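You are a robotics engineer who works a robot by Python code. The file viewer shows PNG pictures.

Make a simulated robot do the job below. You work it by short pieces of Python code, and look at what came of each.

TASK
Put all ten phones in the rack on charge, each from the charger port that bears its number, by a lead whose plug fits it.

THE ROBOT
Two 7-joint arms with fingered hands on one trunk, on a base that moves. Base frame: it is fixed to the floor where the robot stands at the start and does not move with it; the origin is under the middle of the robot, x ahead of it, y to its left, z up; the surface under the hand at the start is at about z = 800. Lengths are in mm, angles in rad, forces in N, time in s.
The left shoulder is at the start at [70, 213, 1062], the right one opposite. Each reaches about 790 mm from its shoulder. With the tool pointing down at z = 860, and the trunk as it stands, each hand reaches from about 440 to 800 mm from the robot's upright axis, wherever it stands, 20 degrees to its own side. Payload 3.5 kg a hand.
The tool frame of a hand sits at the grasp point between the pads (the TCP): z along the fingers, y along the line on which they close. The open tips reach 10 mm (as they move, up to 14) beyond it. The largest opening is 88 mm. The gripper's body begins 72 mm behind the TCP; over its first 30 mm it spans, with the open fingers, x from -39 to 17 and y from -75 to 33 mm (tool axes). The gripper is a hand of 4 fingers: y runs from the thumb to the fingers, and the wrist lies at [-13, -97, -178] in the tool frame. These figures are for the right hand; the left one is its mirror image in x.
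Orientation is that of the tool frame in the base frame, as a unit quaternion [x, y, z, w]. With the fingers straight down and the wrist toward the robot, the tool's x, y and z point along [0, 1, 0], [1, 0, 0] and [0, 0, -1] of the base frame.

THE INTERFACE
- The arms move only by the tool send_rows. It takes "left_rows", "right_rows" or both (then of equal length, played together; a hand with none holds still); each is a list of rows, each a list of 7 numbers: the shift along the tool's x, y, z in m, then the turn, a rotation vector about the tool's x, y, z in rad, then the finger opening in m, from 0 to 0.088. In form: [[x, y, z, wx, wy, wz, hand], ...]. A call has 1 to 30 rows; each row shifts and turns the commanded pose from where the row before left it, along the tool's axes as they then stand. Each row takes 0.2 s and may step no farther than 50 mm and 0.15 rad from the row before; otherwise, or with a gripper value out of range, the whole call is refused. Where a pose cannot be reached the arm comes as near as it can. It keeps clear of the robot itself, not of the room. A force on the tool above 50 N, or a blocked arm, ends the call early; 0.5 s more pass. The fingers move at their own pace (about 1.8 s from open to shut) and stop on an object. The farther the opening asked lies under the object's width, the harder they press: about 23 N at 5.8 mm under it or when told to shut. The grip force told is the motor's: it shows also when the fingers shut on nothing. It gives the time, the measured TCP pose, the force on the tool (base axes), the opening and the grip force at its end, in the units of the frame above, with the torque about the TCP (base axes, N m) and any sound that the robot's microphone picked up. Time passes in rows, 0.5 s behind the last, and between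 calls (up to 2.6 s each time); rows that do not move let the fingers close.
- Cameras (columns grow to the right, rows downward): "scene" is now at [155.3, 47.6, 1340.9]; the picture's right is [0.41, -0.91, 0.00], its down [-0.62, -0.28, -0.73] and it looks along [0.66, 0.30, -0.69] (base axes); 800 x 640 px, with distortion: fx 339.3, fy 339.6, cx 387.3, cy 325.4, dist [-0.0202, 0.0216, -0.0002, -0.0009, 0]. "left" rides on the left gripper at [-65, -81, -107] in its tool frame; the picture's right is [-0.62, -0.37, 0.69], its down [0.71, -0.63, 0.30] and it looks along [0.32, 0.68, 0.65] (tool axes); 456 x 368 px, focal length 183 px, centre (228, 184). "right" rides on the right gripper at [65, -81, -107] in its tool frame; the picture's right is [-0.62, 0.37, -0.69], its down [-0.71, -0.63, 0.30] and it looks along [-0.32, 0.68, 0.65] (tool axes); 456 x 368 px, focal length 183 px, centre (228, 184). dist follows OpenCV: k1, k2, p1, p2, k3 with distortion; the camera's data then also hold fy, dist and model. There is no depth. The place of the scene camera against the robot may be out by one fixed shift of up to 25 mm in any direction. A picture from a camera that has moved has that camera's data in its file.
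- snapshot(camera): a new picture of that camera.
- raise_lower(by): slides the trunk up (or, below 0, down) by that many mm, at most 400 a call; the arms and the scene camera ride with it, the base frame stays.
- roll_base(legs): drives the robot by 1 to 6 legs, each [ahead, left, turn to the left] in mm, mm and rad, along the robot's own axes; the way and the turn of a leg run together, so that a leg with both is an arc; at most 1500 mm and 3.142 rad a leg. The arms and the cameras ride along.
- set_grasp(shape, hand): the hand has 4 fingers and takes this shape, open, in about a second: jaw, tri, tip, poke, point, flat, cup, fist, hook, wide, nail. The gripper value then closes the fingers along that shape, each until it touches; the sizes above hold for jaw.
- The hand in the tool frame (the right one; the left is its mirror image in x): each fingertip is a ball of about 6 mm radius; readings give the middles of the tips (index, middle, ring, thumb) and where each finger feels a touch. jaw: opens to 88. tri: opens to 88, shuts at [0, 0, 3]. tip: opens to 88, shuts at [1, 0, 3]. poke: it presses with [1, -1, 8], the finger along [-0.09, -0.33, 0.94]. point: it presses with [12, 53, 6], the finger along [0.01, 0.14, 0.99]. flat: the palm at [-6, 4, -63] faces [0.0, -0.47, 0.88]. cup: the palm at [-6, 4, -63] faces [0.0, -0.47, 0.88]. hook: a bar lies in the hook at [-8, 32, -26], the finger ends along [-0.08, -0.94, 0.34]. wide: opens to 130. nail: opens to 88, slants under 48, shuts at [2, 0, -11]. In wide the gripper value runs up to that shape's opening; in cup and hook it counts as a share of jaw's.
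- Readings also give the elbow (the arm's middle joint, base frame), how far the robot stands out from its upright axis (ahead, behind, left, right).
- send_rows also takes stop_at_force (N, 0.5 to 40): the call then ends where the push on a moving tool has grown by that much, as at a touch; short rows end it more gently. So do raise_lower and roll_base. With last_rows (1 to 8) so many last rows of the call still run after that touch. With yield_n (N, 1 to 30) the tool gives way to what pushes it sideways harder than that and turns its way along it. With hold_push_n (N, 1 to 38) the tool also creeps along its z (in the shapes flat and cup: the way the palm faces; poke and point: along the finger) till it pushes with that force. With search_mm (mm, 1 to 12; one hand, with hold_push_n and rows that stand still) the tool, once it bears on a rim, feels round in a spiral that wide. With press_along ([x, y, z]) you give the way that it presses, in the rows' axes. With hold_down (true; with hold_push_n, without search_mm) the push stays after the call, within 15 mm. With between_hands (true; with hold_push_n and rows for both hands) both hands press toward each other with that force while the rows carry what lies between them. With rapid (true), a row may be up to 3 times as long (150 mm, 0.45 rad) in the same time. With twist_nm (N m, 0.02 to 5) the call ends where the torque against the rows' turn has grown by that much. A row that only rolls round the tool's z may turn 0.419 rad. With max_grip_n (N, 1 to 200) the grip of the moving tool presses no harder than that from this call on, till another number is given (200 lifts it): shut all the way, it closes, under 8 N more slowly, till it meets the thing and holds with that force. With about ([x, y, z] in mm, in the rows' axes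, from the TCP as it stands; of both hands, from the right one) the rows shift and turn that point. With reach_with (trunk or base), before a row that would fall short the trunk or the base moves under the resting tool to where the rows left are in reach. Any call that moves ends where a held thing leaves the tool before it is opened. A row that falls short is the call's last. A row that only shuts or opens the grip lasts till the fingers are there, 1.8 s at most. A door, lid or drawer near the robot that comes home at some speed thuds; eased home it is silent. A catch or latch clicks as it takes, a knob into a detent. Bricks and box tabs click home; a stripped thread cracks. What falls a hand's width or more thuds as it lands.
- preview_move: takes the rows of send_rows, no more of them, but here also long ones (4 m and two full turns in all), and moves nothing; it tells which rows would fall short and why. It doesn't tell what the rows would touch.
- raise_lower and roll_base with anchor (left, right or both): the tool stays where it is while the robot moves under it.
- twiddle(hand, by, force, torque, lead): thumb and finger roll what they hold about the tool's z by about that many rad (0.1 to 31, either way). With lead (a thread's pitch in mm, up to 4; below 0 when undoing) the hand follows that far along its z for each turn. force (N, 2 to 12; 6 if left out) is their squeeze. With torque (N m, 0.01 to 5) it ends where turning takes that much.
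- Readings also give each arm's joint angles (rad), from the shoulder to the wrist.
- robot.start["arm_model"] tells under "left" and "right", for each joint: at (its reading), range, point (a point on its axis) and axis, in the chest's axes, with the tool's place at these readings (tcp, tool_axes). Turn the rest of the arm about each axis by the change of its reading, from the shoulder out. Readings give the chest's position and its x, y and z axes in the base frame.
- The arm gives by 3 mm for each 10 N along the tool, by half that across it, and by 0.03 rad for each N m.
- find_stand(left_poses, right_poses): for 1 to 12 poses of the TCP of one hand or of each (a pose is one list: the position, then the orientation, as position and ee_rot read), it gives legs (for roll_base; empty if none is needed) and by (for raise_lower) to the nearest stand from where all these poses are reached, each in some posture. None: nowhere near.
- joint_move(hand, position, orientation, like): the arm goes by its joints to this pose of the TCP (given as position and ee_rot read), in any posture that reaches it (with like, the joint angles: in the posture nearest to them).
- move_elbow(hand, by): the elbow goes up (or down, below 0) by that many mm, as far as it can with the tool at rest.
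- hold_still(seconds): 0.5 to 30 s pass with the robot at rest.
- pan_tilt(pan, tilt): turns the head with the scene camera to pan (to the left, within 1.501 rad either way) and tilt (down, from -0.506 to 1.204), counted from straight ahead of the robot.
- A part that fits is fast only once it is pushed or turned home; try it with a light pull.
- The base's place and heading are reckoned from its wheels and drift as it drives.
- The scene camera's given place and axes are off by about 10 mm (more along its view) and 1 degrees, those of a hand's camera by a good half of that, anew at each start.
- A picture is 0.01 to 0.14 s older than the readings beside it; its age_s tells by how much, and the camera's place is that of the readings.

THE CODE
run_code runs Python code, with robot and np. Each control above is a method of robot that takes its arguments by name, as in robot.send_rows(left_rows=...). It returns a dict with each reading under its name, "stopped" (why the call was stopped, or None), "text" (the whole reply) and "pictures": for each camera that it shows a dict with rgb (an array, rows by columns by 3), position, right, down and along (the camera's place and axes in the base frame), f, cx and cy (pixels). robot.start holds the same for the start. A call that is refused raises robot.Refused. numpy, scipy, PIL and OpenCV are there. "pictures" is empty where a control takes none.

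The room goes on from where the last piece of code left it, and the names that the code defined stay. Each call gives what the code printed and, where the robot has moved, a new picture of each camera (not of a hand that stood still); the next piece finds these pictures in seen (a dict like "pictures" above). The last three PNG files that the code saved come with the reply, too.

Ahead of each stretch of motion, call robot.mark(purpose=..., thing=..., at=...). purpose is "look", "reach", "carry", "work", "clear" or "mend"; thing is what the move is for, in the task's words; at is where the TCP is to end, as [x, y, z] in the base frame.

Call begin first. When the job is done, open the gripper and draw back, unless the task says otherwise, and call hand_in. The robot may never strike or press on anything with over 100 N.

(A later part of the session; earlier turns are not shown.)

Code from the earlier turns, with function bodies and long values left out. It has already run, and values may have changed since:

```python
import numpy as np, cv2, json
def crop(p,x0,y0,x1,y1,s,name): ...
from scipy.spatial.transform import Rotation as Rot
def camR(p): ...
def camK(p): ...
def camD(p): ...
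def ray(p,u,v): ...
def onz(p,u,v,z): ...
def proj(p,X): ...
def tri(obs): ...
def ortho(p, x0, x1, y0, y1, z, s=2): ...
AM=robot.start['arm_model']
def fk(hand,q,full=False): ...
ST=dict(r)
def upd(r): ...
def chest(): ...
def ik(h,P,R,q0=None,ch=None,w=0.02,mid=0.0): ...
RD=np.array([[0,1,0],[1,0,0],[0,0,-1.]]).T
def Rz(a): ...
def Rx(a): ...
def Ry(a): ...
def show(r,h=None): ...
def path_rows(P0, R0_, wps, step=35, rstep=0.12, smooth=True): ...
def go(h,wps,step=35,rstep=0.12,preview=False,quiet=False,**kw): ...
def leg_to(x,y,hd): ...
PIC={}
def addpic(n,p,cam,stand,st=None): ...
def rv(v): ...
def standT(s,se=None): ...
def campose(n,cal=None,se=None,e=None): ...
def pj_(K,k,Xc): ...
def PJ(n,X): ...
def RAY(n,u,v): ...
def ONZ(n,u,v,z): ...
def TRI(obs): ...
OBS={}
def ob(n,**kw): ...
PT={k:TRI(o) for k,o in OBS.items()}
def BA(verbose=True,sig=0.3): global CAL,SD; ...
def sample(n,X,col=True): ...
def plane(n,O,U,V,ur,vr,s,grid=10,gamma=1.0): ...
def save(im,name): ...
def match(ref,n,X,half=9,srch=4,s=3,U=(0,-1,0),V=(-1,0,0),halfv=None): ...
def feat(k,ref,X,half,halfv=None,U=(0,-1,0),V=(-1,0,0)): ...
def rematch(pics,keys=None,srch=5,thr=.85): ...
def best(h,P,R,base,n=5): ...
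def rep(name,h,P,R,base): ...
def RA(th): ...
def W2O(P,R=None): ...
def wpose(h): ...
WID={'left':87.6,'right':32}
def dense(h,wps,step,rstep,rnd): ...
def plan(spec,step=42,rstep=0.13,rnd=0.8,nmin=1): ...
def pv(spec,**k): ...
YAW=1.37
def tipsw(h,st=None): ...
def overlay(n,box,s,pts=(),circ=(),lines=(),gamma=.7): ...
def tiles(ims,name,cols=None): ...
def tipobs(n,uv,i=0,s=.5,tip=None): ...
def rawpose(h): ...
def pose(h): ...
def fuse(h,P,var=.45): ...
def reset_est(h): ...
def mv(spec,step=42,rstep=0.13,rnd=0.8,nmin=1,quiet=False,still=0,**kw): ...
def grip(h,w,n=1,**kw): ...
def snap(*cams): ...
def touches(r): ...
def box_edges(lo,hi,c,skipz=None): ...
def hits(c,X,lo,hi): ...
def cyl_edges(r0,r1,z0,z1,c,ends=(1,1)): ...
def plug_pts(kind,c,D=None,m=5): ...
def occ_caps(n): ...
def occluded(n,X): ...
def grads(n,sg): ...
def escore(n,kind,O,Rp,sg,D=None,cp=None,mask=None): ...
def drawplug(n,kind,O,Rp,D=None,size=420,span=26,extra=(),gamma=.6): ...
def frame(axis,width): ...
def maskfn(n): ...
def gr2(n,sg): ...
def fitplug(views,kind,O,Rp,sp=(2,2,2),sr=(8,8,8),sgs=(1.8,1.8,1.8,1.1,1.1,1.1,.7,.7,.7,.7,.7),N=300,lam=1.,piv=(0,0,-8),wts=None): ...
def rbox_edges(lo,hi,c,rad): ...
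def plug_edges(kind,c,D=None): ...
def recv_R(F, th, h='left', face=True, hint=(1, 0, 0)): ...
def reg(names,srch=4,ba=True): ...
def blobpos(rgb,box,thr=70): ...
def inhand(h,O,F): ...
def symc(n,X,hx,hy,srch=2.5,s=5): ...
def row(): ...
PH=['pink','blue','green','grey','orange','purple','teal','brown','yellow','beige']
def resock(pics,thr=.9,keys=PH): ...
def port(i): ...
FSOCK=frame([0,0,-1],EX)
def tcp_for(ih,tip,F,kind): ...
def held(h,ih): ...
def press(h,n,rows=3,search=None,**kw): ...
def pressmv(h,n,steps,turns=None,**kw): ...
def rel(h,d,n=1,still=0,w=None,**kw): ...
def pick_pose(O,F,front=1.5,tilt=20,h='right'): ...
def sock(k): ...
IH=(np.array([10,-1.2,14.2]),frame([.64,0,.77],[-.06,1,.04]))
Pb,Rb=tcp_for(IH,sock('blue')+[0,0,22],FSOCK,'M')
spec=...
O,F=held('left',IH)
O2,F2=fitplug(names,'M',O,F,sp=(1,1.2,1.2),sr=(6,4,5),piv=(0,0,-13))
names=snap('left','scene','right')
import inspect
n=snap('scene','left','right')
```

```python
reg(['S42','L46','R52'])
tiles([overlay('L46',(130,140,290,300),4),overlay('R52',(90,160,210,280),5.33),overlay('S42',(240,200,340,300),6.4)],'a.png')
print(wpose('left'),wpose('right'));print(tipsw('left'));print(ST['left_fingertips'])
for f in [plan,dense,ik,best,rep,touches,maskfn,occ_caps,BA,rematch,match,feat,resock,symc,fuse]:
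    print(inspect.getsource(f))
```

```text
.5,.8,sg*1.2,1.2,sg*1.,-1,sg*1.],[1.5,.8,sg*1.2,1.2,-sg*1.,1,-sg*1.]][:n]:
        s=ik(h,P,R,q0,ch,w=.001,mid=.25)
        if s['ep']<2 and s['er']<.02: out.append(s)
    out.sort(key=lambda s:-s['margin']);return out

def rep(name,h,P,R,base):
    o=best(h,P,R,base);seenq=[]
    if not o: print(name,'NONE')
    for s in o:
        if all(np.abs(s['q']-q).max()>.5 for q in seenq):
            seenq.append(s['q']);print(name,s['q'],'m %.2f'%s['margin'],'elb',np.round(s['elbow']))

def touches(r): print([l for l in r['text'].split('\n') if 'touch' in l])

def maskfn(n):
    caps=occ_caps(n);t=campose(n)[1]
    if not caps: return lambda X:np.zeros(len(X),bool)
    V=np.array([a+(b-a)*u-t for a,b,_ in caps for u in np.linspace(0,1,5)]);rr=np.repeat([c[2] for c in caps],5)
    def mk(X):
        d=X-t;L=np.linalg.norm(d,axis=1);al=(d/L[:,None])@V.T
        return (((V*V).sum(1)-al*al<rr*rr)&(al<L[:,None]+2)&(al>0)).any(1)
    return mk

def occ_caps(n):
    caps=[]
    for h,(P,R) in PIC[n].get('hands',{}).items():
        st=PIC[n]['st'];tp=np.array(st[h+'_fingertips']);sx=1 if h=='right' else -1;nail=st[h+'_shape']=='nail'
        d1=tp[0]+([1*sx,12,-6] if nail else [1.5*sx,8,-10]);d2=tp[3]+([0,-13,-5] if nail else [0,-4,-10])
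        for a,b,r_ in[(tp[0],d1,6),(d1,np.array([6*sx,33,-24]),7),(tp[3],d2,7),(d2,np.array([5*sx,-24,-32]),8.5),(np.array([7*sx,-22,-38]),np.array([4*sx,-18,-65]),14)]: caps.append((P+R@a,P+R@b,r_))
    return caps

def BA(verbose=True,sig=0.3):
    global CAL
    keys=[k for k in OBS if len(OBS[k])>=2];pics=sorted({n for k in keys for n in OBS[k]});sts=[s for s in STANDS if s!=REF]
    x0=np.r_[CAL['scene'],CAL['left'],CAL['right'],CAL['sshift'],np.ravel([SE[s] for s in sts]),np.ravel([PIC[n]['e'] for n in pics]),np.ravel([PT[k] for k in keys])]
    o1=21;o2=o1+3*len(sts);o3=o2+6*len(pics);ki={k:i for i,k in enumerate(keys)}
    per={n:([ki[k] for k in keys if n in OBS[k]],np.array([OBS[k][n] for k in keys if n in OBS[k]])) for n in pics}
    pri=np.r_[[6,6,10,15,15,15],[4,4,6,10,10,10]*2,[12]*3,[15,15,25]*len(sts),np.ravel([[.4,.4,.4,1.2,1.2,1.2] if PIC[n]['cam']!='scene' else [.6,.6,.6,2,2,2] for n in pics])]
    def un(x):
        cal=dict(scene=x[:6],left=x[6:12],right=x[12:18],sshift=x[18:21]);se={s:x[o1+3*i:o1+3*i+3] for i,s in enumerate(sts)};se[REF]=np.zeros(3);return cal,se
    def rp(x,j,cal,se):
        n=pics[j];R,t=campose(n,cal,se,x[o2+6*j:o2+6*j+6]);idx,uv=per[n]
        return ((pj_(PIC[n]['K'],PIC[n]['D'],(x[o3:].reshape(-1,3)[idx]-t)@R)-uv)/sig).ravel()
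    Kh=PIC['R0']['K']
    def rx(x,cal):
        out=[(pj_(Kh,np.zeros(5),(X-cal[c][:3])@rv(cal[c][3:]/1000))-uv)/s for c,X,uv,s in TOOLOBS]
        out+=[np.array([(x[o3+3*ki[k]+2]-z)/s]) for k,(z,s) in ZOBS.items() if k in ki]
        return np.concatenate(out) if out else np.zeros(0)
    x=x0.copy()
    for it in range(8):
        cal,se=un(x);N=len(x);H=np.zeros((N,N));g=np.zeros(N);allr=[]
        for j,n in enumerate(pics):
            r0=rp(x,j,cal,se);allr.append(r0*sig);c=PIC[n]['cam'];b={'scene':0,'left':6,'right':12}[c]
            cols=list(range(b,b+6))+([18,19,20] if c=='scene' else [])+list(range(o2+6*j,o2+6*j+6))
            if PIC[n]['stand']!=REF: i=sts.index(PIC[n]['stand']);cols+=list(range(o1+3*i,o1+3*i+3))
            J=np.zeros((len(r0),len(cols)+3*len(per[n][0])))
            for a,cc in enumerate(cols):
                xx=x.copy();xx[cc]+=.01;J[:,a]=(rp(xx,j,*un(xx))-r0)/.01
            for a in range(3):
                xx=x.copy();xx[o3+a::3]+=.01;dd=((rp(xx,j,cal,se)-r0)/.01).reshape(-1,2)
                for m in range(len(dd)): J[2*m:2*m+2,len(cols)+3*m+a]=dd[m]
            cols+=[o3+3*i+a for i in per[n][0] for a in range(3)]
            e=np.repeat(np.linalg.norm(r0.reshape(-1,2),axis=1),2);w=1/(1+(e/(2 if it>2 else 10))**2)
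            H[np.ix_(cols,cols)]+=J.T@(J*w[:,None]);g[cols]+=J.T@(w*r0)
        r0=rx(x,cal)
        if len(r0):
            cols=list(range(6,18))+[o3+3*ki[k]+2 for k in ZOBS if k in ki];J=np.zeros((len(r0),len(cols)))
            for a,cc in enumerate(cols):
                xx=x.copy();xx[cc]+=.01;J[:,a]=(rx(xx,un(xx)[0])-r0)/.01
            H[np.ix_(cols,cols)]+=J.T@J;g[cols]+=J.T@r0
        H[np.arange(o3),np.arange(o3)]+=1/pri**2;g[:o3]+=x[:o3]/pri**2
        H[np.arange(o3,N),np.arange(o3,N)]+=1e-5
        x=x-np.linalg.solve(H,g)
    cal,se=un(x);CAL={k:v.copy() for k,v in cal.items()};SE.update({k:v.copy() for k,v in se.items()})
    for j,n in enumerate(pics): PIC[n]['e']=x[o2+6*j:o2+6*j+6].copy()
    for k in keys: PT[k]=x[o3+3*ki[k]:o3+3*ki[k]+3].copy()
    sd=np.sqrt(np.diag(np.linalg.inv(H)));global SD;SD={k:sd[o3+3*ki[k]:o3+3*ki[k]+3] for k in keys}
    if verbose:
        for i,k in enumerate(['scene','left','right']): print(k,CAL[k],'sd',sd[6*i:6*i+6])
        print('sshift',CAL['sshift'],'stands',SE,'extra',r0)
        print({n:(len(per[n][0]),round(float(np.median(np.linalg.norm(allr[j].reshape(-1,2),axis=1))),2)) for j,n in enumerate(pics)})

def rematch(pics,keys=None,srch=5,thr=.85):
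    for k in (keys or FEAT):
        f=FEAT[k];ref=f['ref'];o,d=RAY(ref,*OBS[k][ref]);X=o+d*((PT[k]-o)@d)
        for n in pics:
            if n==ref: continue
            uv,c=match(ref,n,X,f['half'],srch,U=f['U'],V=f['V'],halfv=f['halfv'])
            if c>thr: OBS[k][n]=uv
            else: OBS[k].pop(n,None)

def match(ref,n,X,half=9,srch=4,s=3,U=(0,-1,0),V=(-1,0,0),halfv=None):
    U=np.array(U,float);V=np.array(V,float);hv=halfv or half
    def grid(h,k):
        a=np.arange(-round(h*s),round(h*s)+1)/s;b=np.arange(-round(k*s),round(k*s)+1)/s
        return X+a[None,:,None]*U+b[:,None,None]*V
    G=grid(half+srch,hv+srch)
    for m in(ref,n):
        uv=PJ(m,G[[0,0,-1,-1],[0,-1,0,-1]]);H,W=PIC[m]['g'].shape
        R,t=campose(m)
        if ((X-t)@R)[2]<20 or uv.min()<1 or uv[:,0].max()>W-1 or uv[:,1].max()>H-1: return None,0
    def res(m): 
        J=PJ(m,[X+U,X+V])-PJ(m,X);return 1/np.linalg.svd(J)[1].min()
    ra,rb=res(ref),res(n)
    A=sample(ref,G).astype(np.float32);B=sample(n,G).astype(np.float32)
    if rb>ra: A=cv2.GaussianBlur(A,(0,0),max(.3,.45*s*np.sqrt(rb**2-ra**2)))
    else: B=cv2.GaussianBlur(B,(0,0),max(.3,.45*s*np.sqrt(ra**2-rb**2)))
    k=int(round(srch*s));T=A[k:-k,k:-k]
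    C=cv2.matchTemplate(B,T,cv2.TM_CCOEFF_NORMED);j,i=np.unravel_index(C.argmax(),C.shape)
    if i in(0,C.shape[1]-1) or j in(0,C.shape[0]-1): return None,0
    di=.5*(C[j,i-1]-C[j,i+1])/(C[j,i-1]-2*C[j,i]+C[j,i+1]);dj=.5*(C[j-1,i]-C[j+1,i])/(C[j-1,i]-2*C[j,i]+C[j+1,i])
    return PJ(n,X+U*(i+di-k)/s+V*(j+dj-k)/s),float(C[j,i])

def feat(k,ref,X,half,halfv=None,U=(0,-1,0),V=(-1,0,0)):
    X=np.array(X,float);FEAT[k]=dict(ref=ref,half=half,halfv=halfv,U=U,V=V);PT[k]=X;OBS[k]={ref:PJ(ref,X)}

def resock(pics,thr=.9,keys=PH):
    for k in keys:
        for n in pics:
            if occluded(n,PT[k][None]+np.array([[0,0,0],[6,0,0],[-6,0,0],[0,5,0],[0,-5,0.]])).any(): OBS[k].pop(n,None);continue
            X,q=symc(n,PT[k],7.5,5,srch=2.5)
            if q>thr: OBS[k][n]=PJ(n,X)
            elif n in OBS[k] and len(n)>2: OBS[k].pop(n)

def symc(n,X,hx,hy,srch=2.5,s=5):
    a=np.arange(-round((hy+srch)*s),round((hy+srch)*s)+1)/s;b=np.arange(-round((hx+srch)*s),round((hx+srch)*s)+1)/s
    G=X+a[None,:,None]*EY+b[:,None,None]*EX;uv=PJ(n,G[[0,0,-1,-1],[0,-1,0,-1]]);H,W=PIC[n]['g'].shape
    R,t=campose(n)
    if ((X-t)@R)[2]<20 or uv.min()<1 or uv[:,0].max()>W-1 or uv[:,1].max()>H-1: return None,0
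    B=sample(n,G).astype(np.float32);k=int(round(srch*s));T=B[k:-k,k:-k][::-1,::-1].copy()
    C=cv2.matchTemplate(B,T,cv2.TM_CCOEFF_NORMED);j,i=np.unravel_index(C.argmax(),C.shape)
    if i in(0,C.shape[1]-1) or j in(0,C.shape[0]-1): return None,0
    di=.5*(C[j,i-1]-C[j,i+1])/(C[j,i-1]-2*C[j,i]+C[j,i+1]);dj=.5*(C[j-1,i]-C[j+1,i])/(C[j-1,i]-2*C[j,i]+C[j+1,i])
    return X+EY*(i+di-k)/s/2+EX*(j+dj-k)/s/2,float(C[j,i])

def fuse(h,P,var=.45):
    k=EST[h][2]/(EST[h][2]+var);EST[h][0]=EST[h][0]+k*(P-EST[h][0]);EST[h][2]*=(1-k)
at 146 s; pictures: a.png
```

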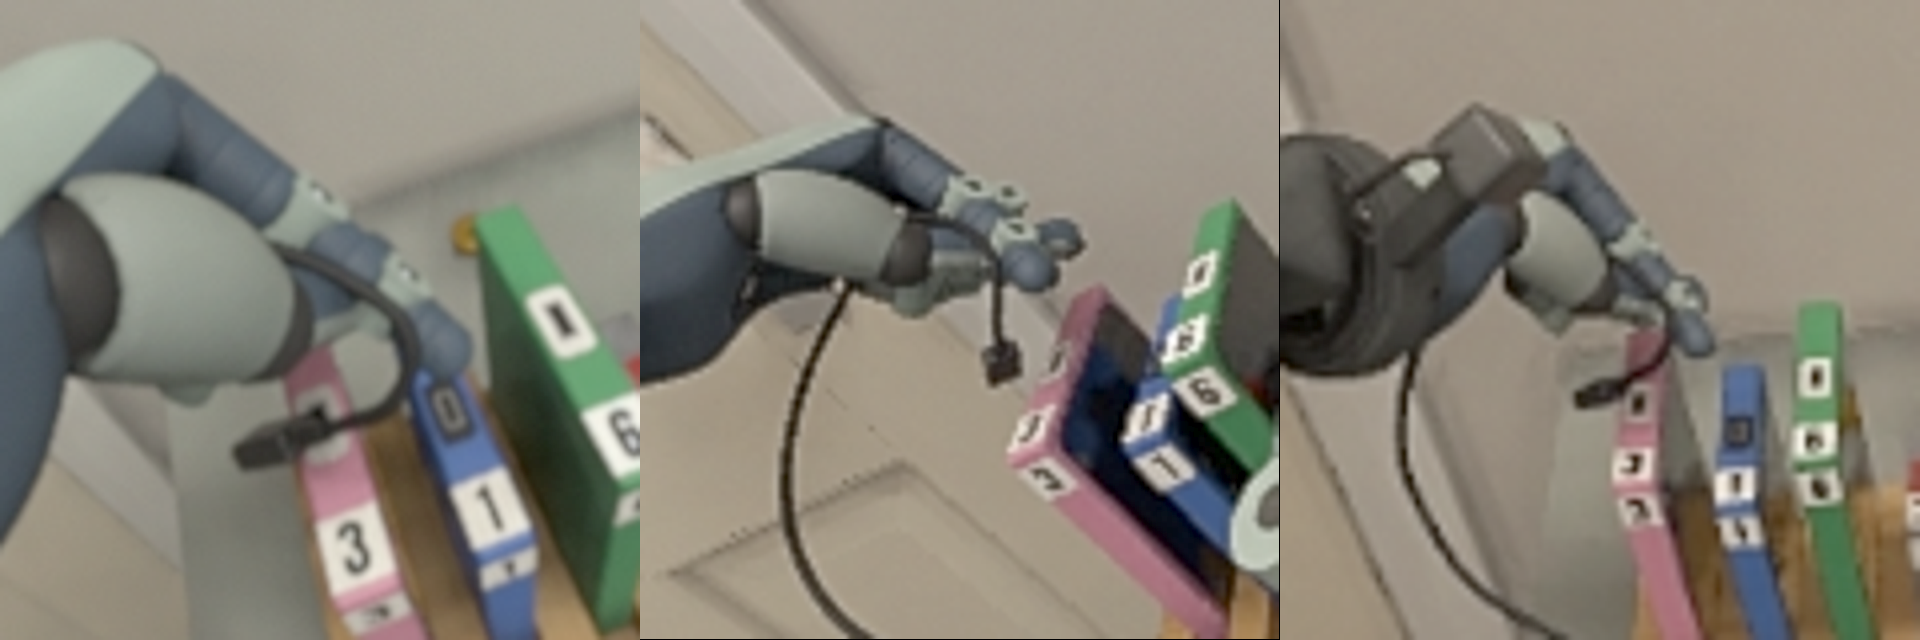

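```python
np.set_printoptions(precision=2,suppress=True)
tipp=TRI({'L46':(130+238/4,140+457/4),'S42':(240+(1577-1280)/6.4,200+402/6.4),'R52':(90+(1003-640)/5.33,160+380/5.33)})
back=TRI({'L46':(130+325/4,140+432/4),'S42':(240+(1620-1280)/6.4,200+390/6.4),'R52':(90+(1000-640)/5.33,160+348/5.33)})
print(tipp,back,np.linalg.norm(tipp-back))
ax=(tipp-back)/np.linalg.norm(tipp-back)
res=[]
for wv in ([1,0,0],[1,0,1],[0,0,1],[-1,0,1]):
    res.append(fitplug(['L46','R52','S42'],'M',tipp-ax*5,frame(ax,wv),sp=(3,3,3),sr=(12,12,20)))
    print(res[-1][0],res[-1][1].T)
print(wpose('left'),tipsw('left'),ST['left_fingertips'])
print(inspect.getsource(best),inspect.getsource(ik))
```

```text
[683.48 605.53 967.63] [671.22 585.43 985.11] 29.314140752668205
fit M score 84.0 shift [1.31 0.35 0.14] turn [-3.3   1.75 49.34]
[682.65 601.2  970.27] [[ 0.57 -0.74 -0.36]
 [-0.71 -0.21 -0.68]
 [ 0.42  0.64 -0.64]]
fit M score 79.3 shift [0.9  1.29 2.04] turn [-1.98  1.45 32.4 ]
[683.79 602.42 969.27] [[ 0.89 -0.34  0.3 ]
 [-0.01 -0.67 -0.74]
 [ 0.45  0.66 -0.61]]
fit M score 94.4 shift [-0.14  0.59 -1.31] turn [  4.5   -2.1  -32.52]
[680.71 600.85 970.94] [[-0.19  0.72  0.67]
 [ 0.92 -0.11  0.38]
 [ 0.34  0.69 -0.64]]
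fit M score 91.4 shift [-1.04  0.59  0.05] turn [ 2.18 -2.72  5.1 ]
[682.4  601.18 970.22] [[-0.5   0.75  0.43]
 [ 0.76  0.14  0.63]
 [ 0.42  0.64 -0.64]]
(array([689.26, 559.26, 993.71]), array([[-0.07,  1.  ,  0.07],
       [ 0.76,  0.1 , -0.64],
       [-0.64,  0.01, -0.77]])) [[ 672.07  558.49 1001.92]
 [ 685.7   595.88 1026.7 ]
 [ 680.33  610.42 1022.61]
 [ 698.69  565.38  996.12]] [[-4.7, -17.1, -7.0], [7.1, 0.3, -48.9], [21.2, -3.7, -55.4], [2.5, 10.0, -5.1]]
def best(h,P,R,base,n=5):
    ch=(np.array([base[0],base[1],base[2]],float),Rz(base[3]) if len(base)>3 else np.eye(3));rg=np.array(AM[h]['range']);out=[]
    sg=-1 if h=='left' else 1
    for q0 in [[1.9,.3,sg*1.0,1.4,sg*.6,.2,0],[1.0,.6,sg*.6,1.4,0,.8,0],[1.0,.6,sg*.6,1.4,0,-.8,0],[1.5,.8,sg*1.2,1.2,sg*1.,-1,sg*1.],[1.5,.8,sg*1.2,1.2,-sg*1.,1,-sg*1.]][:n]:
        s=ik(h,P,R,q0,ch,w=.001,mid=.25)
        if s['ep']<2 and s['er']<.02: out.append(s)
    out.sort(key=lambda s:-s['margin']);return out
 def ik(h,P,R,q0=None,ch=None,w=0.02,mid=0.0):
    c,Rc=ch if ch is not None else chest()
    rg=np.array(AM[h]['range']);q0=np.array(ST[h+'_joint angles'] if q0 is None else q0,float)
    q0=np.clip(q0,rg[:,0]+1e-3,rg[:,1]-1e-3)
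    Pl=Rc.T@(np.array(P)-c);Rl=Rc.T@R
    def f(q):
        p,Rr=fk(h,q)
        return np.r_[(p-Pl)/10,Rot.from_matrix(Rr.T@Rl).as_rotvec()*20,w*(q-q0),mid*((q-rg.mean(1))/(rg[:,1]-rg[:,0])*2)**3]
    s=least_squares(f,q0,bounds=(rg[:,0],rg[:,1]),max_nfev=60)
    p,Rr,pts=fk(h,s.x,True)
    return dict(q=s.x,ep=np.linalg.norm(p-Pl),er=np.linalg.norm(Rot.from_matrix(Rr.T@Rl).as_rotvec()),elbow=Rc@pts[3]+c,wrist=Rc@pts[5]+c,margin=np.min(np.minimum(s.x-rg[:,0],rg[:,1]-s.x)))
at 146 s; pictures: none, as the robot has not moved
```

```python
c,Rc=chest();print(c,np.degrees(Rot.from_matrix(Rc).as_rotvec()),ST['robot x, y, heading'])
print({h:np.round(AM[h]['range'],2).tolist() for h in AM})
def cand(h,yaw,th): return Rz(YAW+yaw)@RD@Ry(-th if h=='left' else th)
print(cand('right',90,28)[:,2],cand('left',90,28)[:,2],cand('left',0,28)[:,2])
for base in [(c[0],c[1],c[2],-3.9),(c[0]+80,c[1],c[2],0)]:
  print('base',base)
  for k in ['blue','purple','yellow']:
    for nm,h,yaw in [('a','right',90),('b','right',-90),('c','left',90),('d','left',-90)]:
        o=best(h,sock(k)+[0,0,17],cand(h,yaw,25),base,n=4)
        print(k,nm,[(np.round(s['q'],1).tolist(),round(s['margin'],2),np.round(s['elbow']).tolist()) for s in o[:1]])
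```

```text
[   1.   430.6 1212.6] [-0.01  0.22 -4.03] [-0.9, 427.1, -0.068]
{'left': [[-1.15, 2.97], [-0.4, 2.57], [-2.57, 2.57], [0.03, 2.51], [-1.47, 1.47], [-2.01, 2.01], [-3.0, 3.0]], 'right': [[-1.15, 2.97], [-0.4, 2.57], [-2.57, 2.57], [0.03, 2.51], [-1.47, 1.47], [-2.01, 2.01], [-3.0, 3.0]]}
[-0.47 -0.01 -0.88] [ 0.47  0.01 -0.88] [ 0.01 -0.47 -0.88]
base (np.float64(1.0), np.float64(430.6), np.float64(1212.6), -3.9)
blue a []
blue b []
blue c [([1.6, -0.4, -0.1, 0.4, 1.1, -0.8, 1.3], np.float64(0.0), [348.0, 507.0, 1184.0])]
blue d []
purple a []
purple b []
purple c []
purple d []
yellow a []
yellow b []
yellow c []
yellow d []
base (np.float64(81.0), np.float64(430.6), np.float64(1212.6), 0)
blue a []
blue b []
blue c [([1.9, -0.3, 0.5, 1.1, 1.2, -0.3, 1.5], np.float64(0.06), [415.0, 532.0, 1281.0])]
blue d []
purple a []
purple b [([1.1, -0.3, 2.0, 0.8, -0.4, 1.9, -1.1], np.float64(0.06), [404.0, 317.0, 1101.0])]
purple c []
purple d []
yellow a []
yellow b [([1.0, 0.1, 2.0, 1.2, -0.4, 2.0, -1.1], np.float64(0.0), [410.0, 228.0, 1073.0])]
yellow c []
yellow d []
at 146 s; pictures: none, as the robot has not moved
```

```python
print({k:v for k,v in AM['right'].items() if k not in('point','axis','range','at')})
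print({k:v for k,v in ST.items() if 'stand' in k or 'trunk' in k or 'chest' in k})
p,R,pts=fk('right',np.array([0,0,0,.03,0,0,0]),True);print(np.round(pts),p,R)
p,R,pts=fk('right',np.array([1.57,0,0,.03,0,0,0]),True);print(np.round(pts),p,R)
tiles([robot.start['pictures']['scene']['rgb']],'a.png')
```

```text
{'slides': [False, False, False, False, False, False, False], 'tcp': [494.6, 8.0, 126.9], 'tool_axes': [[-0.0003, 1.0, 0.0015], [1.0, 0.0003, 0.0039], [0.0039, 0.0015, -1.0]]}
{'trunk travel left (down, up)': [-776.0, 64.0], 'stands out': [710.0, 265.0, 363.0, 412.0], 'chest position': [1.0, 430.6, 1212.6], 'chest axes': [[0.9975, -0.0703, -0.0039], [0.0703, 0.9975, -0.0003], [0.0039, 0.0001, 1.0]]}
[[  68. -147.    0.]
 [  68. -214.    0.]
 [  68. -214.  -89.]
 [  39. -214. -295.]
 [  62. -213. -517.]
 [  60. -213. -590.]
 [  59. -213. -645.]] [  25.06 -200.49 -789.17] [[ 0.    0.78 -0.62]
 [ 1.    0.    0.  ]
 [ 0.   -0.62 -0.78]]
[[  68. -147.    0.]
 [  68. -214.    0.]
 [ 156. -214.    0.]
 [ 363. -214.  -28.]
 [ 585. -214.   -6.]
 [ 657. -214.   -8.]
 [ 712. -214.   -9.]] [ 856.77 -201.46  -43.14] [[-0.    0.62  0.78]
 [ 1.   -0.    0.  ]
 [ 0.    0.78 -0.62]]
at 146 s; pictures: a.png
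```

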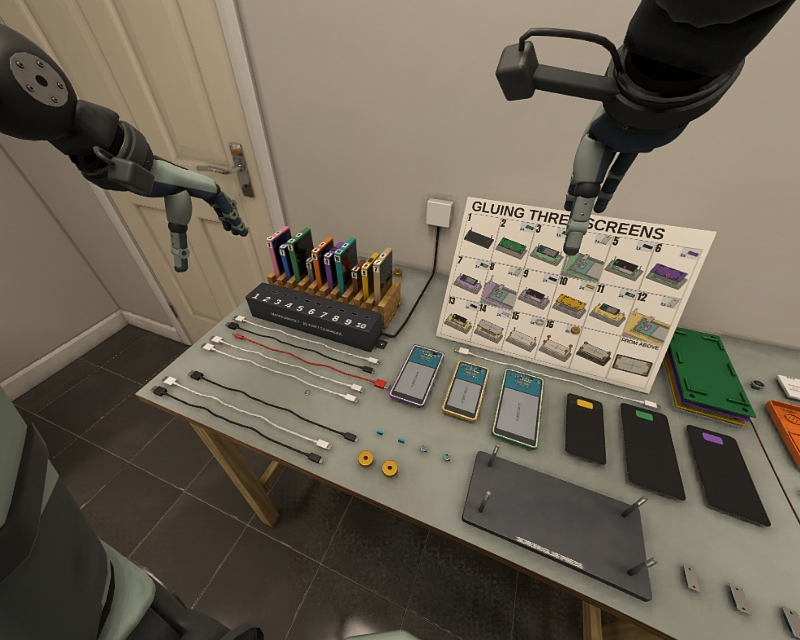

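```python
import time
def bestm(h,P,R,base):
    ch=(np.array([base[0],base[1],base[2]],float),Rz(base[3]));rg=np.array(AM[h]['range']);sg=-1 if h=='left' else 1;out=[]
    for q0 in [[1.9,.3,sg*1.0,1.2,sg*.6,.2,0],[1.5,.3,sg*1.5,.8,0,1.2,sg*1.],[1.5,.3,sg*1.5,.8,0,1.2,-sg*1.],[1.5,.3,0,.8,0,-1.2,sg*1.5],[1.5,.3,0,.8,0,-1.2,-sg*1.5],[1.6,.2,sg*.6,1.,sg*1.,-.5,-sg*1.],[1.6,.2,sg*.6,1.,-sg*1.,-.5,sg*1.]]:
        s=ik(h,P,R,q0,ch,w=.001,mid=.25)
        if s['ep']<2 and s['er']<.02: out.append(s)
    out.sort(key=lambda s:-s['margin']);return out
t0=time.time()
S=sock('purple')+[0,0,17]
for nm,h,yaw in [('d','left',-90),('c','left',90)]:
  for hd in (0,-20,-35):
    for dy in ((-200,-50,100) if nm=='d' else (-350,-200,-50)):
        if time.time()-t0>50: break
        o=bestm(h,S,cand(h,yaw,22),(90,S[1]+dy,1240,hd))
        print(nm,hd,dy,[(np.round(s['q'],1).tolist(),round(float(s['margin']),2)) for s in o[:1]])
print(time.time()-t0)
```

```text
d 0 -200 []
d 0 -50 []
d 0 100 []
d -20 -200 [([1.7, 0.8, 0.4, 0.8, -0.3, -1.4, -1.4], 0.57)]
d -20 -50 [([1.8, 0.6, 0.4, 0.9, -0.4, -1.2, -1.1], 0.81)]
d -20 100 [([1.6, 0.2, 0.7, 0.6, -0.1, -1.2, -1.2], 0.59)]
d -35 -200 [([2.1, 1.1, -0.1, 1.0, -0.6, -1.3, -1.2], 0.66)]
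d -35 -50 [([2.0, 0.8, -0.0, 1.2, -0.6, -1.0, -1.1], 0.87)]
d -35 100 [([1.9, 0.6, 0.3, 1.1, -0.4, -0.9, -0.9], 1.01)]
c 0 -350 [([2.0, 0.1, 0.2, 1.4, 0.9, -0.1, 1.3], 0.54)]
c 0 -200 [([1.9, -0.2, 0.4, 1.3, 1.1, -0.2, 1.5], 0.24)]
c 0 -50 []
c -20 -350 [([2.2, 0.4, -0.2, 1.8, 0.6, 0.0, 1.5], 0.74)]
c -20 -200 [([2.1, 0.1, 0.1, 1.7, 0.9, -0.1, 1.7], 0.55)]
c -20 -50 [([2.0, -0.2, 0.3, 1.4, 1.1, -0.4, 1.8], 0.25)]
c -35 -350 [([2.1, 0.4, -0.8, 1.9, 0.1, 0.1, 1.7], 0.58)]
c -35 -200 [([2.2, 0.3, -0.2, 2.0, 0.7, -0.0, 1.9], 0.54)]
c -35 -50 [([2.1, 0.1, 0.1, 1.7, 1.0, -0.3, 2.0], 0.5)]
13.313086032867432
at 146 s; pictures: none, as the robot has not moved
```

```python
def gridim(n,box,s,step=10,gamma=.7):
    im=overlay(n,box,s,gamma=gamma);ov=im.copy()
    for u in range(-(-box[0]//step)*step,box[2],step):
        cv2.line(ov,(int((u-box[0])*s),0),(int((u-box[0])*s),im.shape[0]),(0,255,255),1)
    for v in range(-(-box[1]//step)*step,box[3],step):
        cv2.line(ov,(0,int((v-box[1])*s)),(im.shape[1],int((v-box[1])*s)),(0,255,255),1)
    im=cv2.addWeighted(im,.78,ov,.22,0)
    for u in range(-(-box[0]//step)*step,box[2],step): cv2.putText(im,str(u),(int((u-box[0])*s)+1,11),0,.38,(255,255,0),1)
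    for v in range(-(-box[1]//step)*step,box[3],step): cv2.putText(im,str(v),(0,int((v-box[1])*s)-1),0,.38,(255,255,0),1)
    return im
tiles([gridim('R52',(100,190,220,330),5.5),gridim('S42',(240,220,330,340),6.4)],'a.png')
```

```text
at 146 s; pictures: a.png
```

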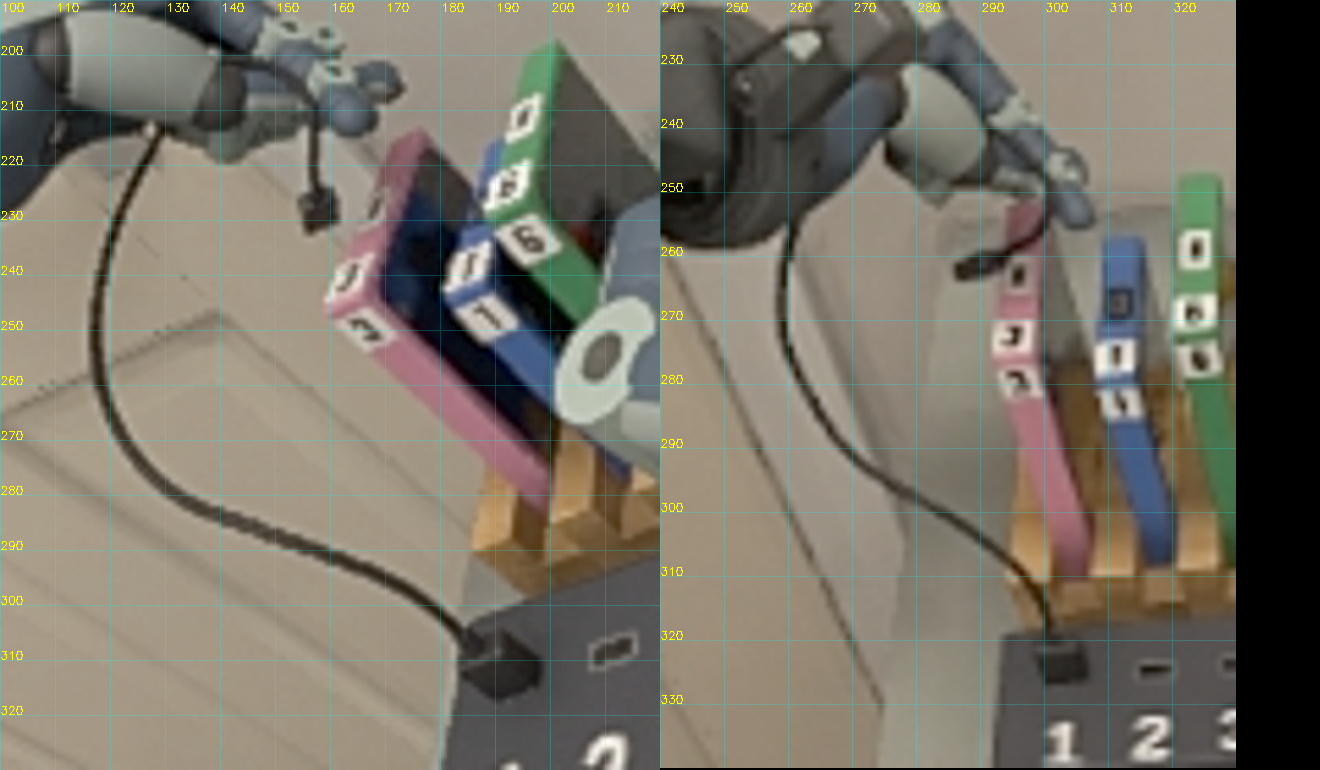

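```python
from scipy.interpolate import splprep,splev
def dens(uv,n=300):
    uv=np.array(uv,float);tck,_=splprep(uv.T,s=0,k=min(3,len(uv)-1));return np.array(splev(np.linspace(0,1,n),tck)).T
def cord3(n1,c1,n2,c2,m=14):
    a=dens(c1,m);b=dens(c2,400);o2=RAY(n2,*b[0])[0];D2=np.array([RAY(n2,*q)[1] for q in b]);out=[]
    for k,q in enumerate(a):
        o,d=RAY(n1,*q);nn=np.cross(d,D2);nn/=np.linalg.norm(nn,axis=1)[:,None];e=np.abs(nn@(o2-o));j=np.argmin(e+3*np.abs(np.linspace(0,1,400)-k/(m-1)))
        out.append(np.r_[TRI({n1:q,n2:b[j]}),e[j]])
    out=np.array(out);s=np.r_[0,np.cumsum(np.linalg.norm(np.diff(out[:,:3],axis=0),axis=1))];return np.c_[out,s]
C=cord3('R52',[(185,306),(178,299),(170,294),(160,290),(140,284),(130,279),(120,267),(117.5,252),(119,237),(123,224),(129,214)],'S42',[(301,319),(299,312),(295,307),(290,303),(280,297.5),(270,291),(263,281),(259.3,268),(260,260),(262,253)])
print(C);P,R=wpose('left');print((C[-3:,:3]-P)@R)
```

```text
[[ 594.8   585.17  885.53    0.22    0.  ]
 [ 595.94  584.26  904.68    0.     19.21]
 [ 596.82  588.03  920.17    0.04   35.18]
 [ 596.93  594.11  933.49    0.1    49.81]
 [ 597.82  602.83  944.24    0.09   63.69]
 [ 601.87  615.71  952.08    0.05   79.31]
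 [ 608.11  629.1   960.18    0.02   96.14]
 [ 615.94  638.42  970.74    0.05  112.26]
 [ 627.12  644.89  980.71    0.02  128.58]
 [ 641.53  649.33  988.84    0.02  145.71]
 [ 654.99  649.05  997.27    0.1   161.6 ]
 [ 667.65  645.02 1005.69    0.2   177.32]
 [ 678.17  642.44 1008.92   10.15  188.63]
 [ 688.9   640.93 1008.17   25.22  199.49]]
[[ 59.36 -13.17 -65.34]
 [ 54.6   -2.92 -65.45]
 [ 53.21   7.62 -63.16]]
at 146 s; pictures: none, as the robot has not moved
```

```python
b=np.array([-0.9,427.1,0]);Rb=Rz(-3.9)
for z in (100,250,400):
    print(z,[np.round((ONZ('S42',u,v,z)-b)@Rb)[:2].tolist() for u,v in[(367,528),(420,528),(335,548),(455,548),(317,580),(470,580)]])
print([np.round(ONZ('S42',u,v,0)) for u,v in[(325,517),(333,521),(343,515)]])
print([(n,PIC[n]['stand'],np.round(campose(n)[1])) for n in PIC if n[0]=='S'][:8])
print(robot.start['stands out'] if 'stands out' in robot.start else None)
tiles([gridim('S42',(260,460,520,640),3.5,20,gamma=.5),gridim('S0',(100,400,460,640),2.6,20,gamma=.5)],'a.png')
```

```text
100 [[267.0, 89.0], [267.0, -95.0], [209.0, 196.0], [208.0, -210.0], [122.0, 246.0], [122.0, -249.0]]
250 [[253.0, 80.0], [253.0, -84.0], [201.0, 175.0], [200.0, -187.0], [124.0, 219.0], [124.0, -221.0]]
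400 [[239.0, 71.0], [238.0, -73.0], [193.0, 154.0], [193.0, -163.0], [126.0, 193.0], [125.0, -193.0]]
[array([329., 662.,   0.]), array([313., 631.,   0.]), array([331., 594.,   0.])]
[('S0', 0, array([ 119.,   46., 1336.])), ('S1', 0, array([ 106.,  -75., 1342.])), ('S4', 0, array([ 122.,   33., 1482.])), ('S5', 0, array([  29.,  115., 1504.])), ('S7', 1, array([ 135.,  425., 1467.])), ('S11', 1, array([ 135.,  425., 1467.])), ('S12', 1, array([ 135.,  426., 1467.])), ('S13', 1, array([ 135.,  424., 1469.]))]
[564.0, 265.0, 472.0, 270.0]
at 146 s; pictures: a.png
```

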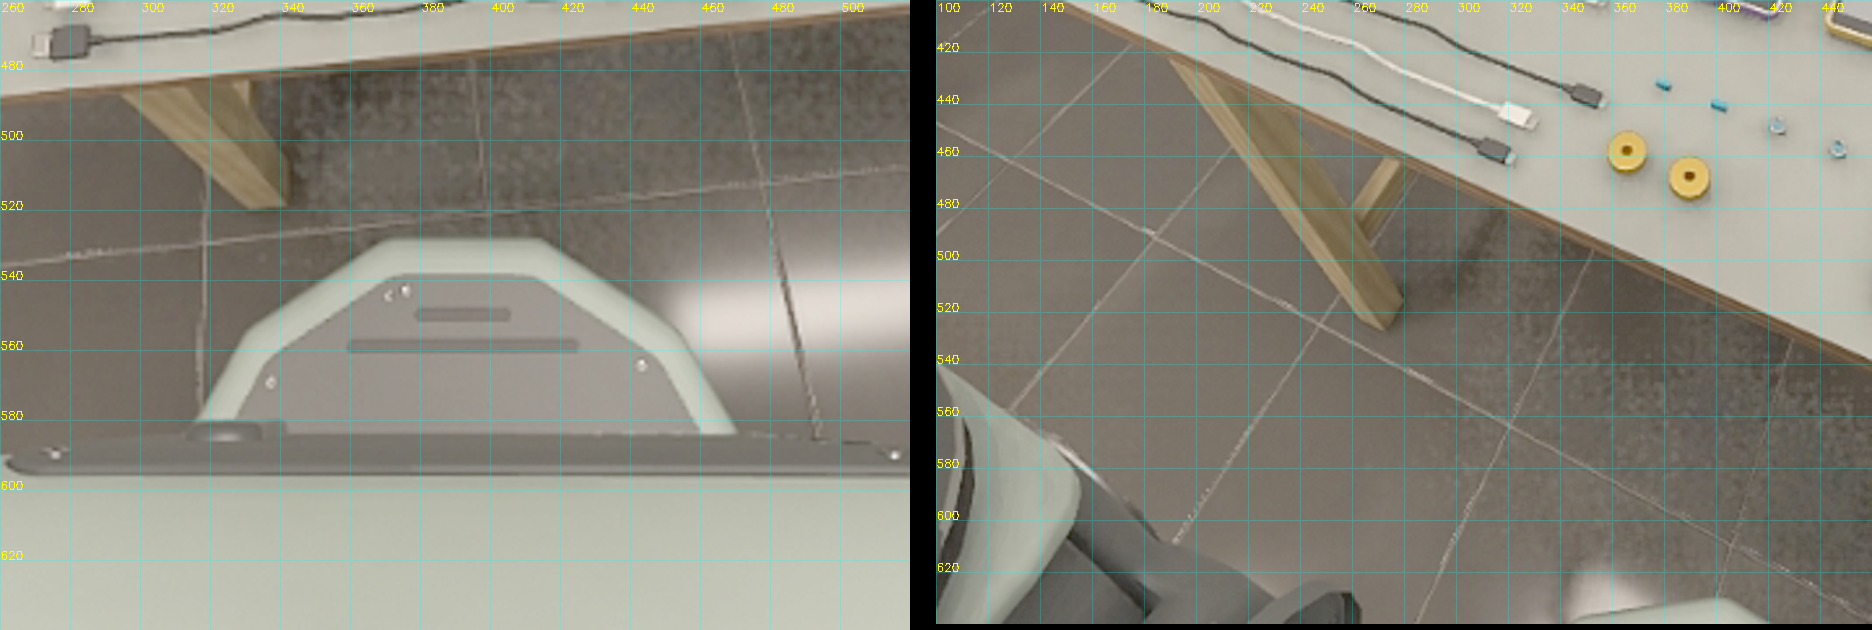

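```python
def m1(h,P,R,base,q0):
    ch=(np.array(base[:3],float),Rz(base[3]));s=ik(h,P,R,q0,ch,w=.001,mid=.25)
    return round(float(s['margin']),2) if s['ep']<2 and s['er']<.02 else -round(float(s['ep']),0)
qd=[1.8,.6,.4,.9,-.4,-1.2,-1.1];qa=[1.5,.1,.8,1.,.5,.2,0]
for base in [(55,420,1150,-25),(70,400,1150,-25),(70,400,1150,-30),(70,400,1200,-28),(85,380,1150,-25),(85,380,1200,-25),(85,380,1150,-20),(70,400,1100,-28)]:
    print(base,'leg',round(np.hypot(320-base[0],595-base[1])),[m1('left',sock(k)+[0,0,22],cand('left',-90,22),base,qd) for k in('pink','blue','purple','yellow','beige')],[m1('right',port(i)+[0,0,20],cand('right',0,25),base,qa) for i in(2,3,6,10)])
```

```text
(55, 420, 1150, -25) leg 318 [0.44, 0.51, 0.64, 0.58, 0.42] [-17.0, -5.0, 0.22, 0.51]
(70, 400, 1150, -25) leg 317 [0.47, 0.54, 0.7, 0.75, 0.72] [-21.0, -8.0, 0.2, 0.5]
(70, 400, 1150, -30) leg 317 [0.48, 0.57, 0.75, 0.82, 0.79] [-37.0, -23.0, 0.08, 0.38]
(70, 400, 1200, -28) leg 317 [0.54, 0.62, 0.79, 0.84, 0.8] [-32.0, -18.0, 0.13, 0.42]
(85, 380, 1150, -25) leg 319 [0.48, 0.57, 0.75, 0.82, 0.8] [-25.0, -12.0, 0.18, 0.49]
(85, 380, 1200, -25) leg 319 [0.55, 0.63, 0.81, 0.87, 0.86] [-26.0, -12.0, 0.18, 0.49]
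(85, 380, 1150, -20) leg 319 [0.45, 0.53, 0.69, 0.75, 0.72] [-10.0, 0.01, 0.29, 0.6]
(70, 400, 1100, -28) leg 317 [0.4, 0.48, 0.65, 0.72, 0.69] [-30.0, -18.0, 0.13, 0.44]
at 146 s; pictures: none, as the robot has not moved
```

```python
ent=np.array([55,-10,-65.])
R1=Rz(-15)@Rx(-35)@RD;R2=Rz(-50)@Rx(-20)@RD;R3=Rz(-80)@Rx(-5)@RD
W=[(np.array([655,635,1030.])-R1@ent,R1,0),(np.array([570,612,1045.])-R2@ent,R2,0),(np.array([482,592,1005.])-R3@ent,R3,0)]
for p,R,_ in W: print(p,p+R@[47,-5,-10])
pv({'left':W})
```

```text
[ 643.35  552.88 1008.3 ] [649.97 596.9  989.54]
[ 519.81  556.83 1002.73] [553.05 591.25 996.05]
[424.2  571.65 945.04] [470.3  584.86 950.91]
14 rows: ['every row is in reach']
at 146 s; pictures: scene
```

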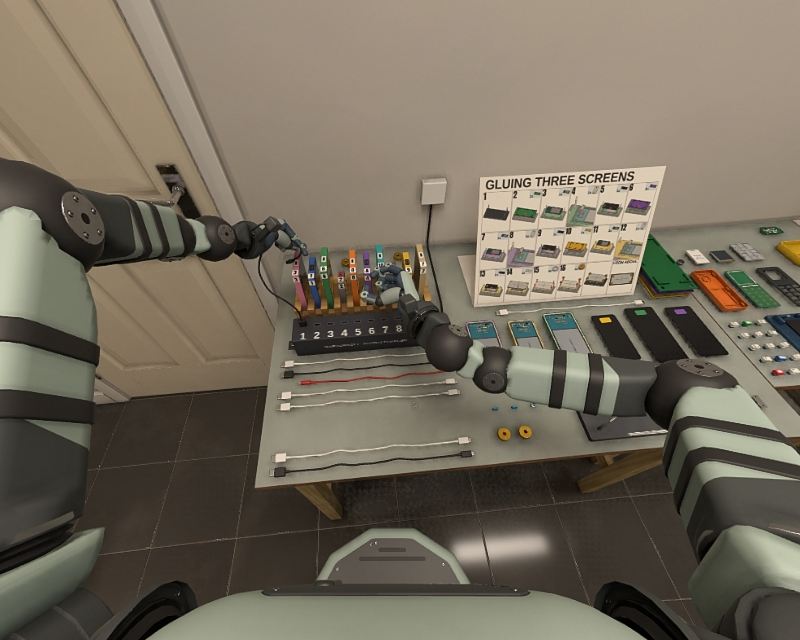

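```python
robot.mark(purpose='mend',thing='lead for phone 1',at=[424,572,945])
r=mv({'left':W},step=30,rstep=.11)
n=snap('scene','left','right');print(ST['left_fingertips'])
```

```text
left [423.9, 570.8, 944.3] [0.995, 0.088, -0.045, 0.004] F [-0.5, -0.9, 0.7] T [-0.02, -0.01, -0.03] w 0.2 g 20.1 q [2.166, -0.091, -0.525, 1.946, -1.161, -0.195, -1.239] elb [340.2, 607.6, 1358.6]
t 150.1 stopped None ["left joints allow a turn about the tool's z of: [2.094, -0.873]"]
   err [-0.3  -0.85 -0.74] [-0.03  0.18  0.11] est [423.97 571.   944.47]
snap ['S43', 'L47', 'R53']
[[-6.0, -19.5, -8.2], [8.6, 3.4, -43.1], [21.2, -3.8, -55.2], [1.9, 13.2, -5.0]]
at 150 s; pictures: scene, left
```

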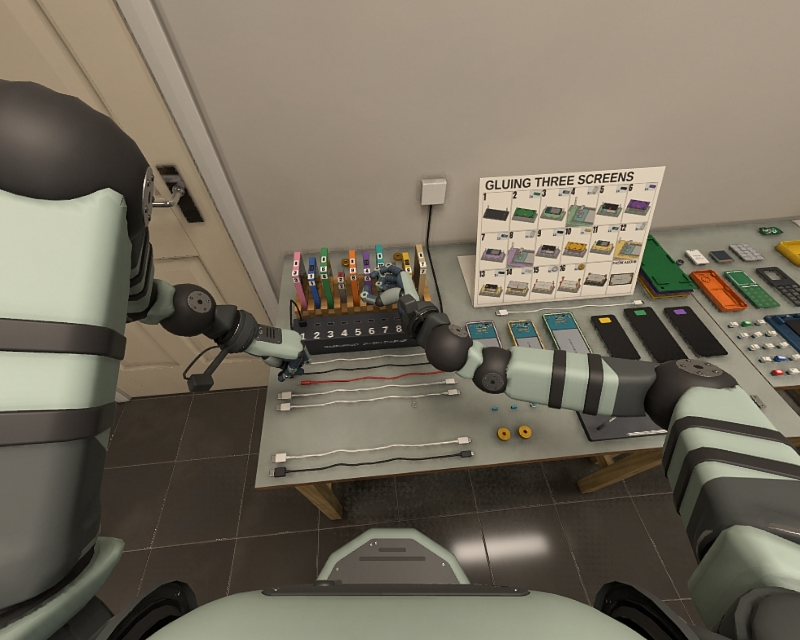

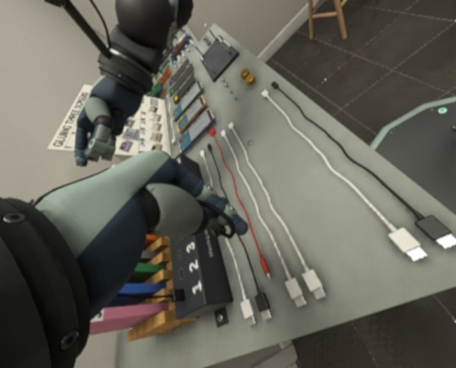

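```python
tiles([gridim('R53',(0,220,220,368),4,20),gridim('S43',(250,280,340,400),5),overlay('L47',(150,140,280,290),4)],'a.png')
```

```text
at 150 s; pictures: none, as the robot has not moved
```

```python
tiles([gridim('R53',(0,220,220,368),4,20),gridim('S43',(250,280,340,400),5),overlay('L47',(150,140,280,290),4)],'b.png')
import os;print(os.getcwd(),os.listdir('.')[:20])
```

```text
/workdir/runs/start0 ['now.json', '.link', '.new', 'a.png', '.mark', 'c.png', '.shown', 'printed.txt', 'pics', 'b.png']
at 150 s; pictures: none, as the robot has not moved
```

View /workdir/runs/start0/b.png

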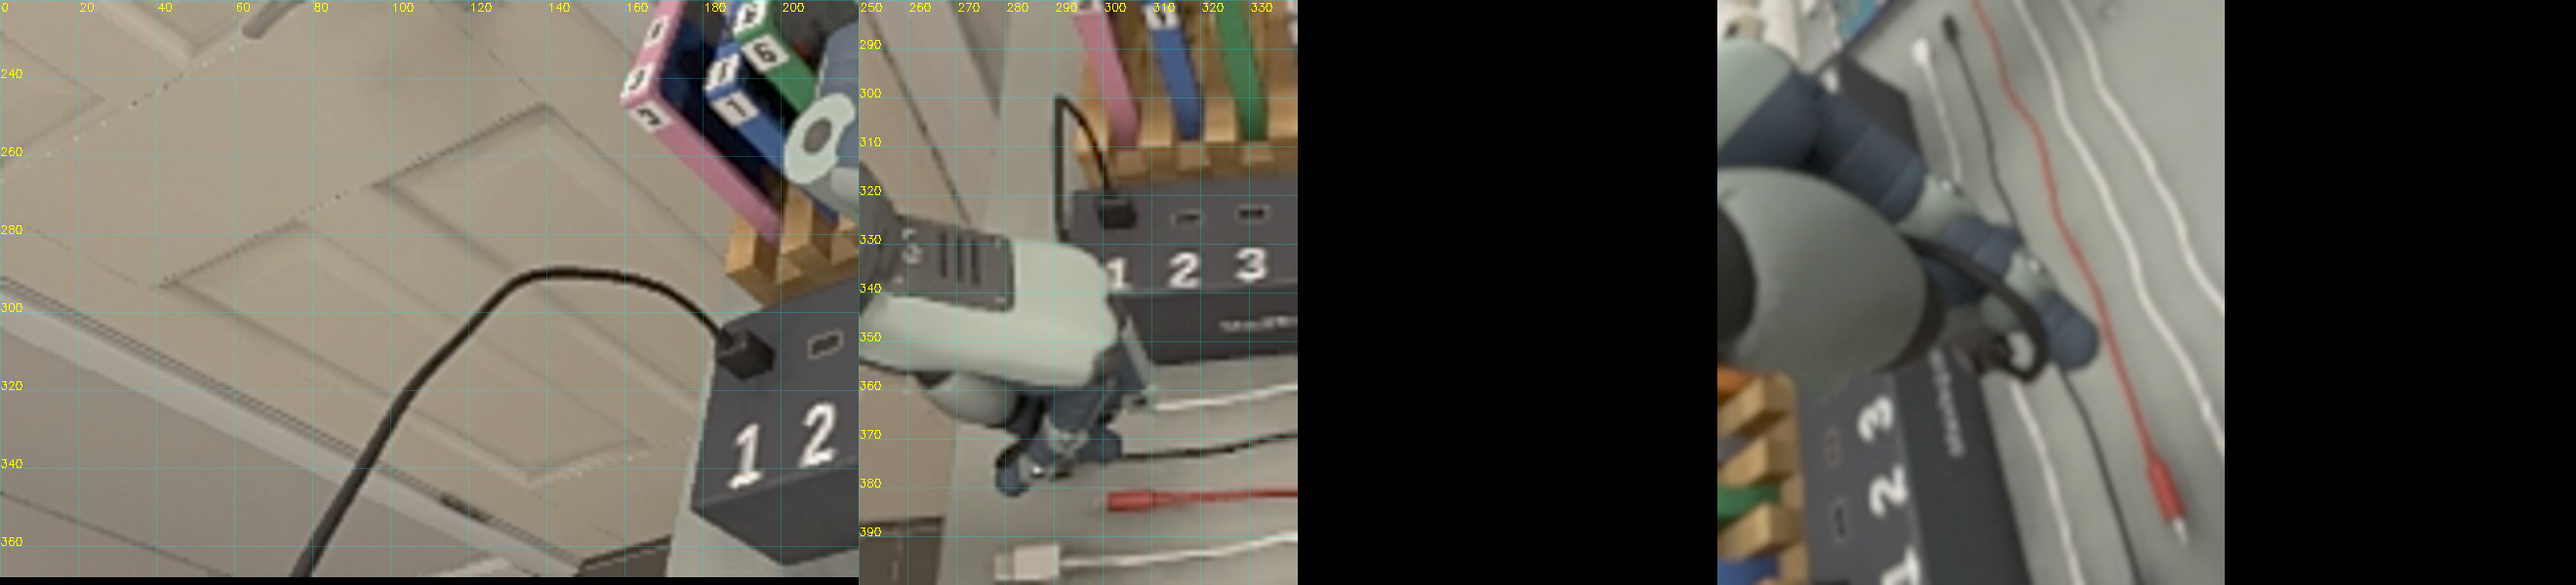

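```python
def tiles(ims,name,cols=None):
    cols=cols or len(ims);rows=[]
    for i in range(0,len(ims),cols):
        g=ims[i:i+cols];h=max(x.shape[0] for x in g)
        rows.append(np.concatenate([np.pad(x,((0,h-x.shape[0]),(0,2),(0,0))) for x in g],1))
    w=max(x.shape[1] for x in rows);o=np.concatenate([np.pad(x,((0,0),(0,w-x.shape[1]),(0,0))) for x in rows],0)
    if max(o.shape[:2])>1950: k=1950/max(o.shape[:2]);o=cv2.resize(o,None,fx=k,fy=k,interpolation=cv2.INTER_AREA)
    save(o,name)
reg(['S43','L47','R53'])
k=4*2576/2640
cr=[(718,335),(690,305),(650,285),(600,274),(550,272),(515,286),(470,332),(410,398),(360,478),(300,575)]
cr=[(u/k,220+v/k) for u,v in cr];k=5*2576/2640
cs=[(1107,195),(1100,160),(1088,128),(1073,106),(1060,98),(1059,120),(1058,160),(1059,200),(1061,240)]
cs=[(250+(u-859)/k,280+v/k) for u,v in cs]
print(cord3('R53',cr,'S43',cs))
P,R=wpose('left');print(P+R@[55,-10,-65],P+R@[0,0,-35],campose('R53')[1])
```

```text
{'S43': (20, array([ 0.1, -0. ,  0.1, -0.1,  0. ,  0.1])), 'L47': (11, array([-0.4,  0.6, -0.5, -0.7, -0.5,  0.1])), 'R53': (10, array([ 0.2, -0.3,  0.5,  0.7,  0.3, -0.3]))}
[[ 594.06  585.35  887.53    0.1     0.  ]
 [ 595.45  584.07  908.78    0.08   21.33]
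 [ 590.74  582.66  931.43    0.04   44.51]
 [ 583.56  581.56  951.55    0.06   65.89]
 [ 576.51  582.16  967.64    0.01   83.47]
 [ 563.52  577.3   982.08    0.01  103.49]
 [ 553.93  579.15  985.9     0.1   113.98]
 [ 542.86  576.35  991.23    0.01  126.58]
 [ 533.41  574.32  995.87    0.09  137.3 ]
 [ 525.24  573.18  998.61    0.04  146.  ]
 [ 517.8   572.47  999.73    0.01  153.56]
 [ 510.84  571.56 1000.46    0.01  160.61]
 [ 504.41  570.48 1001.47    0.05  167.21]
 [ 498.65  569.23 1003.43    0.    173.42]]
[ 481.4   591.16 1004.27] [426.48 571.33 979.46] [ 450.96  385.55 1105.59]
at 150 s; pictures: none, as the robot has not moved
```

```python
xc=np.array([-.97,-.12,.2]);xc/=np.linalg.norm(xc);zc=np.array([0,.75,-.66]);zc-=xc*(zc@xc);zc/=np.linalg.norm(zc)
Rc_=np.stack([xc,np.cross(zc,xc),zc],1);Pc_=np.array([524,573,998.5])+2*zc+2*xc
print(Rc_.T,Pc_)
W=[(Pc_-70*zc+[10,-25,-10],Rc_,36),(Pc_-25*zc,Rc_,30)]
pv({'right':W})
robot.mark(purpose='mend',thing='lead for phone 1',at=[float(x) for x in Pc_])
r=upd(robot.set_grasp(shape='jaw',hand='right'));WID['right']=88
r=mv({'right':W})
n=snap('scene','right');tiles([gridim(n[1],(100,100,340,300),3.5,20),gridim(n[0],(250,270,370,390),5.8)],'a.png')
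```

```text
[[-0.97 -0.12  0.2 ]
 [ 0.07  0.66  0.75]
 [-0.22  0.74 -0.63]] [521.61 574.24 997.64]
17 rows: ['every row is in reach']
right [527.1, 554.6, 1012.3] [-0.012, 0.904, 0.41, -0.118] F [0.7, -0.2, -0.2] T [-0.01, -0.02, -0.02] w 26.9 g 0.1 q [1.351, 0.023, 1.14, 0.74, -0.586, -0.965, -1.178] elb [336.9, 211.6, 1137.5]
t 155.1 stopped None ["right joints allow a turn about the tool's z of: [2.618, -0.175]"]
   err [-0.06 -1.08 -1.13] [-0.34  0.14 -0.03] est [ 527.13  555.09 1012.82]
snap ['S44', 'R54']
at 155 s; pictures: scene, right, a.png
```

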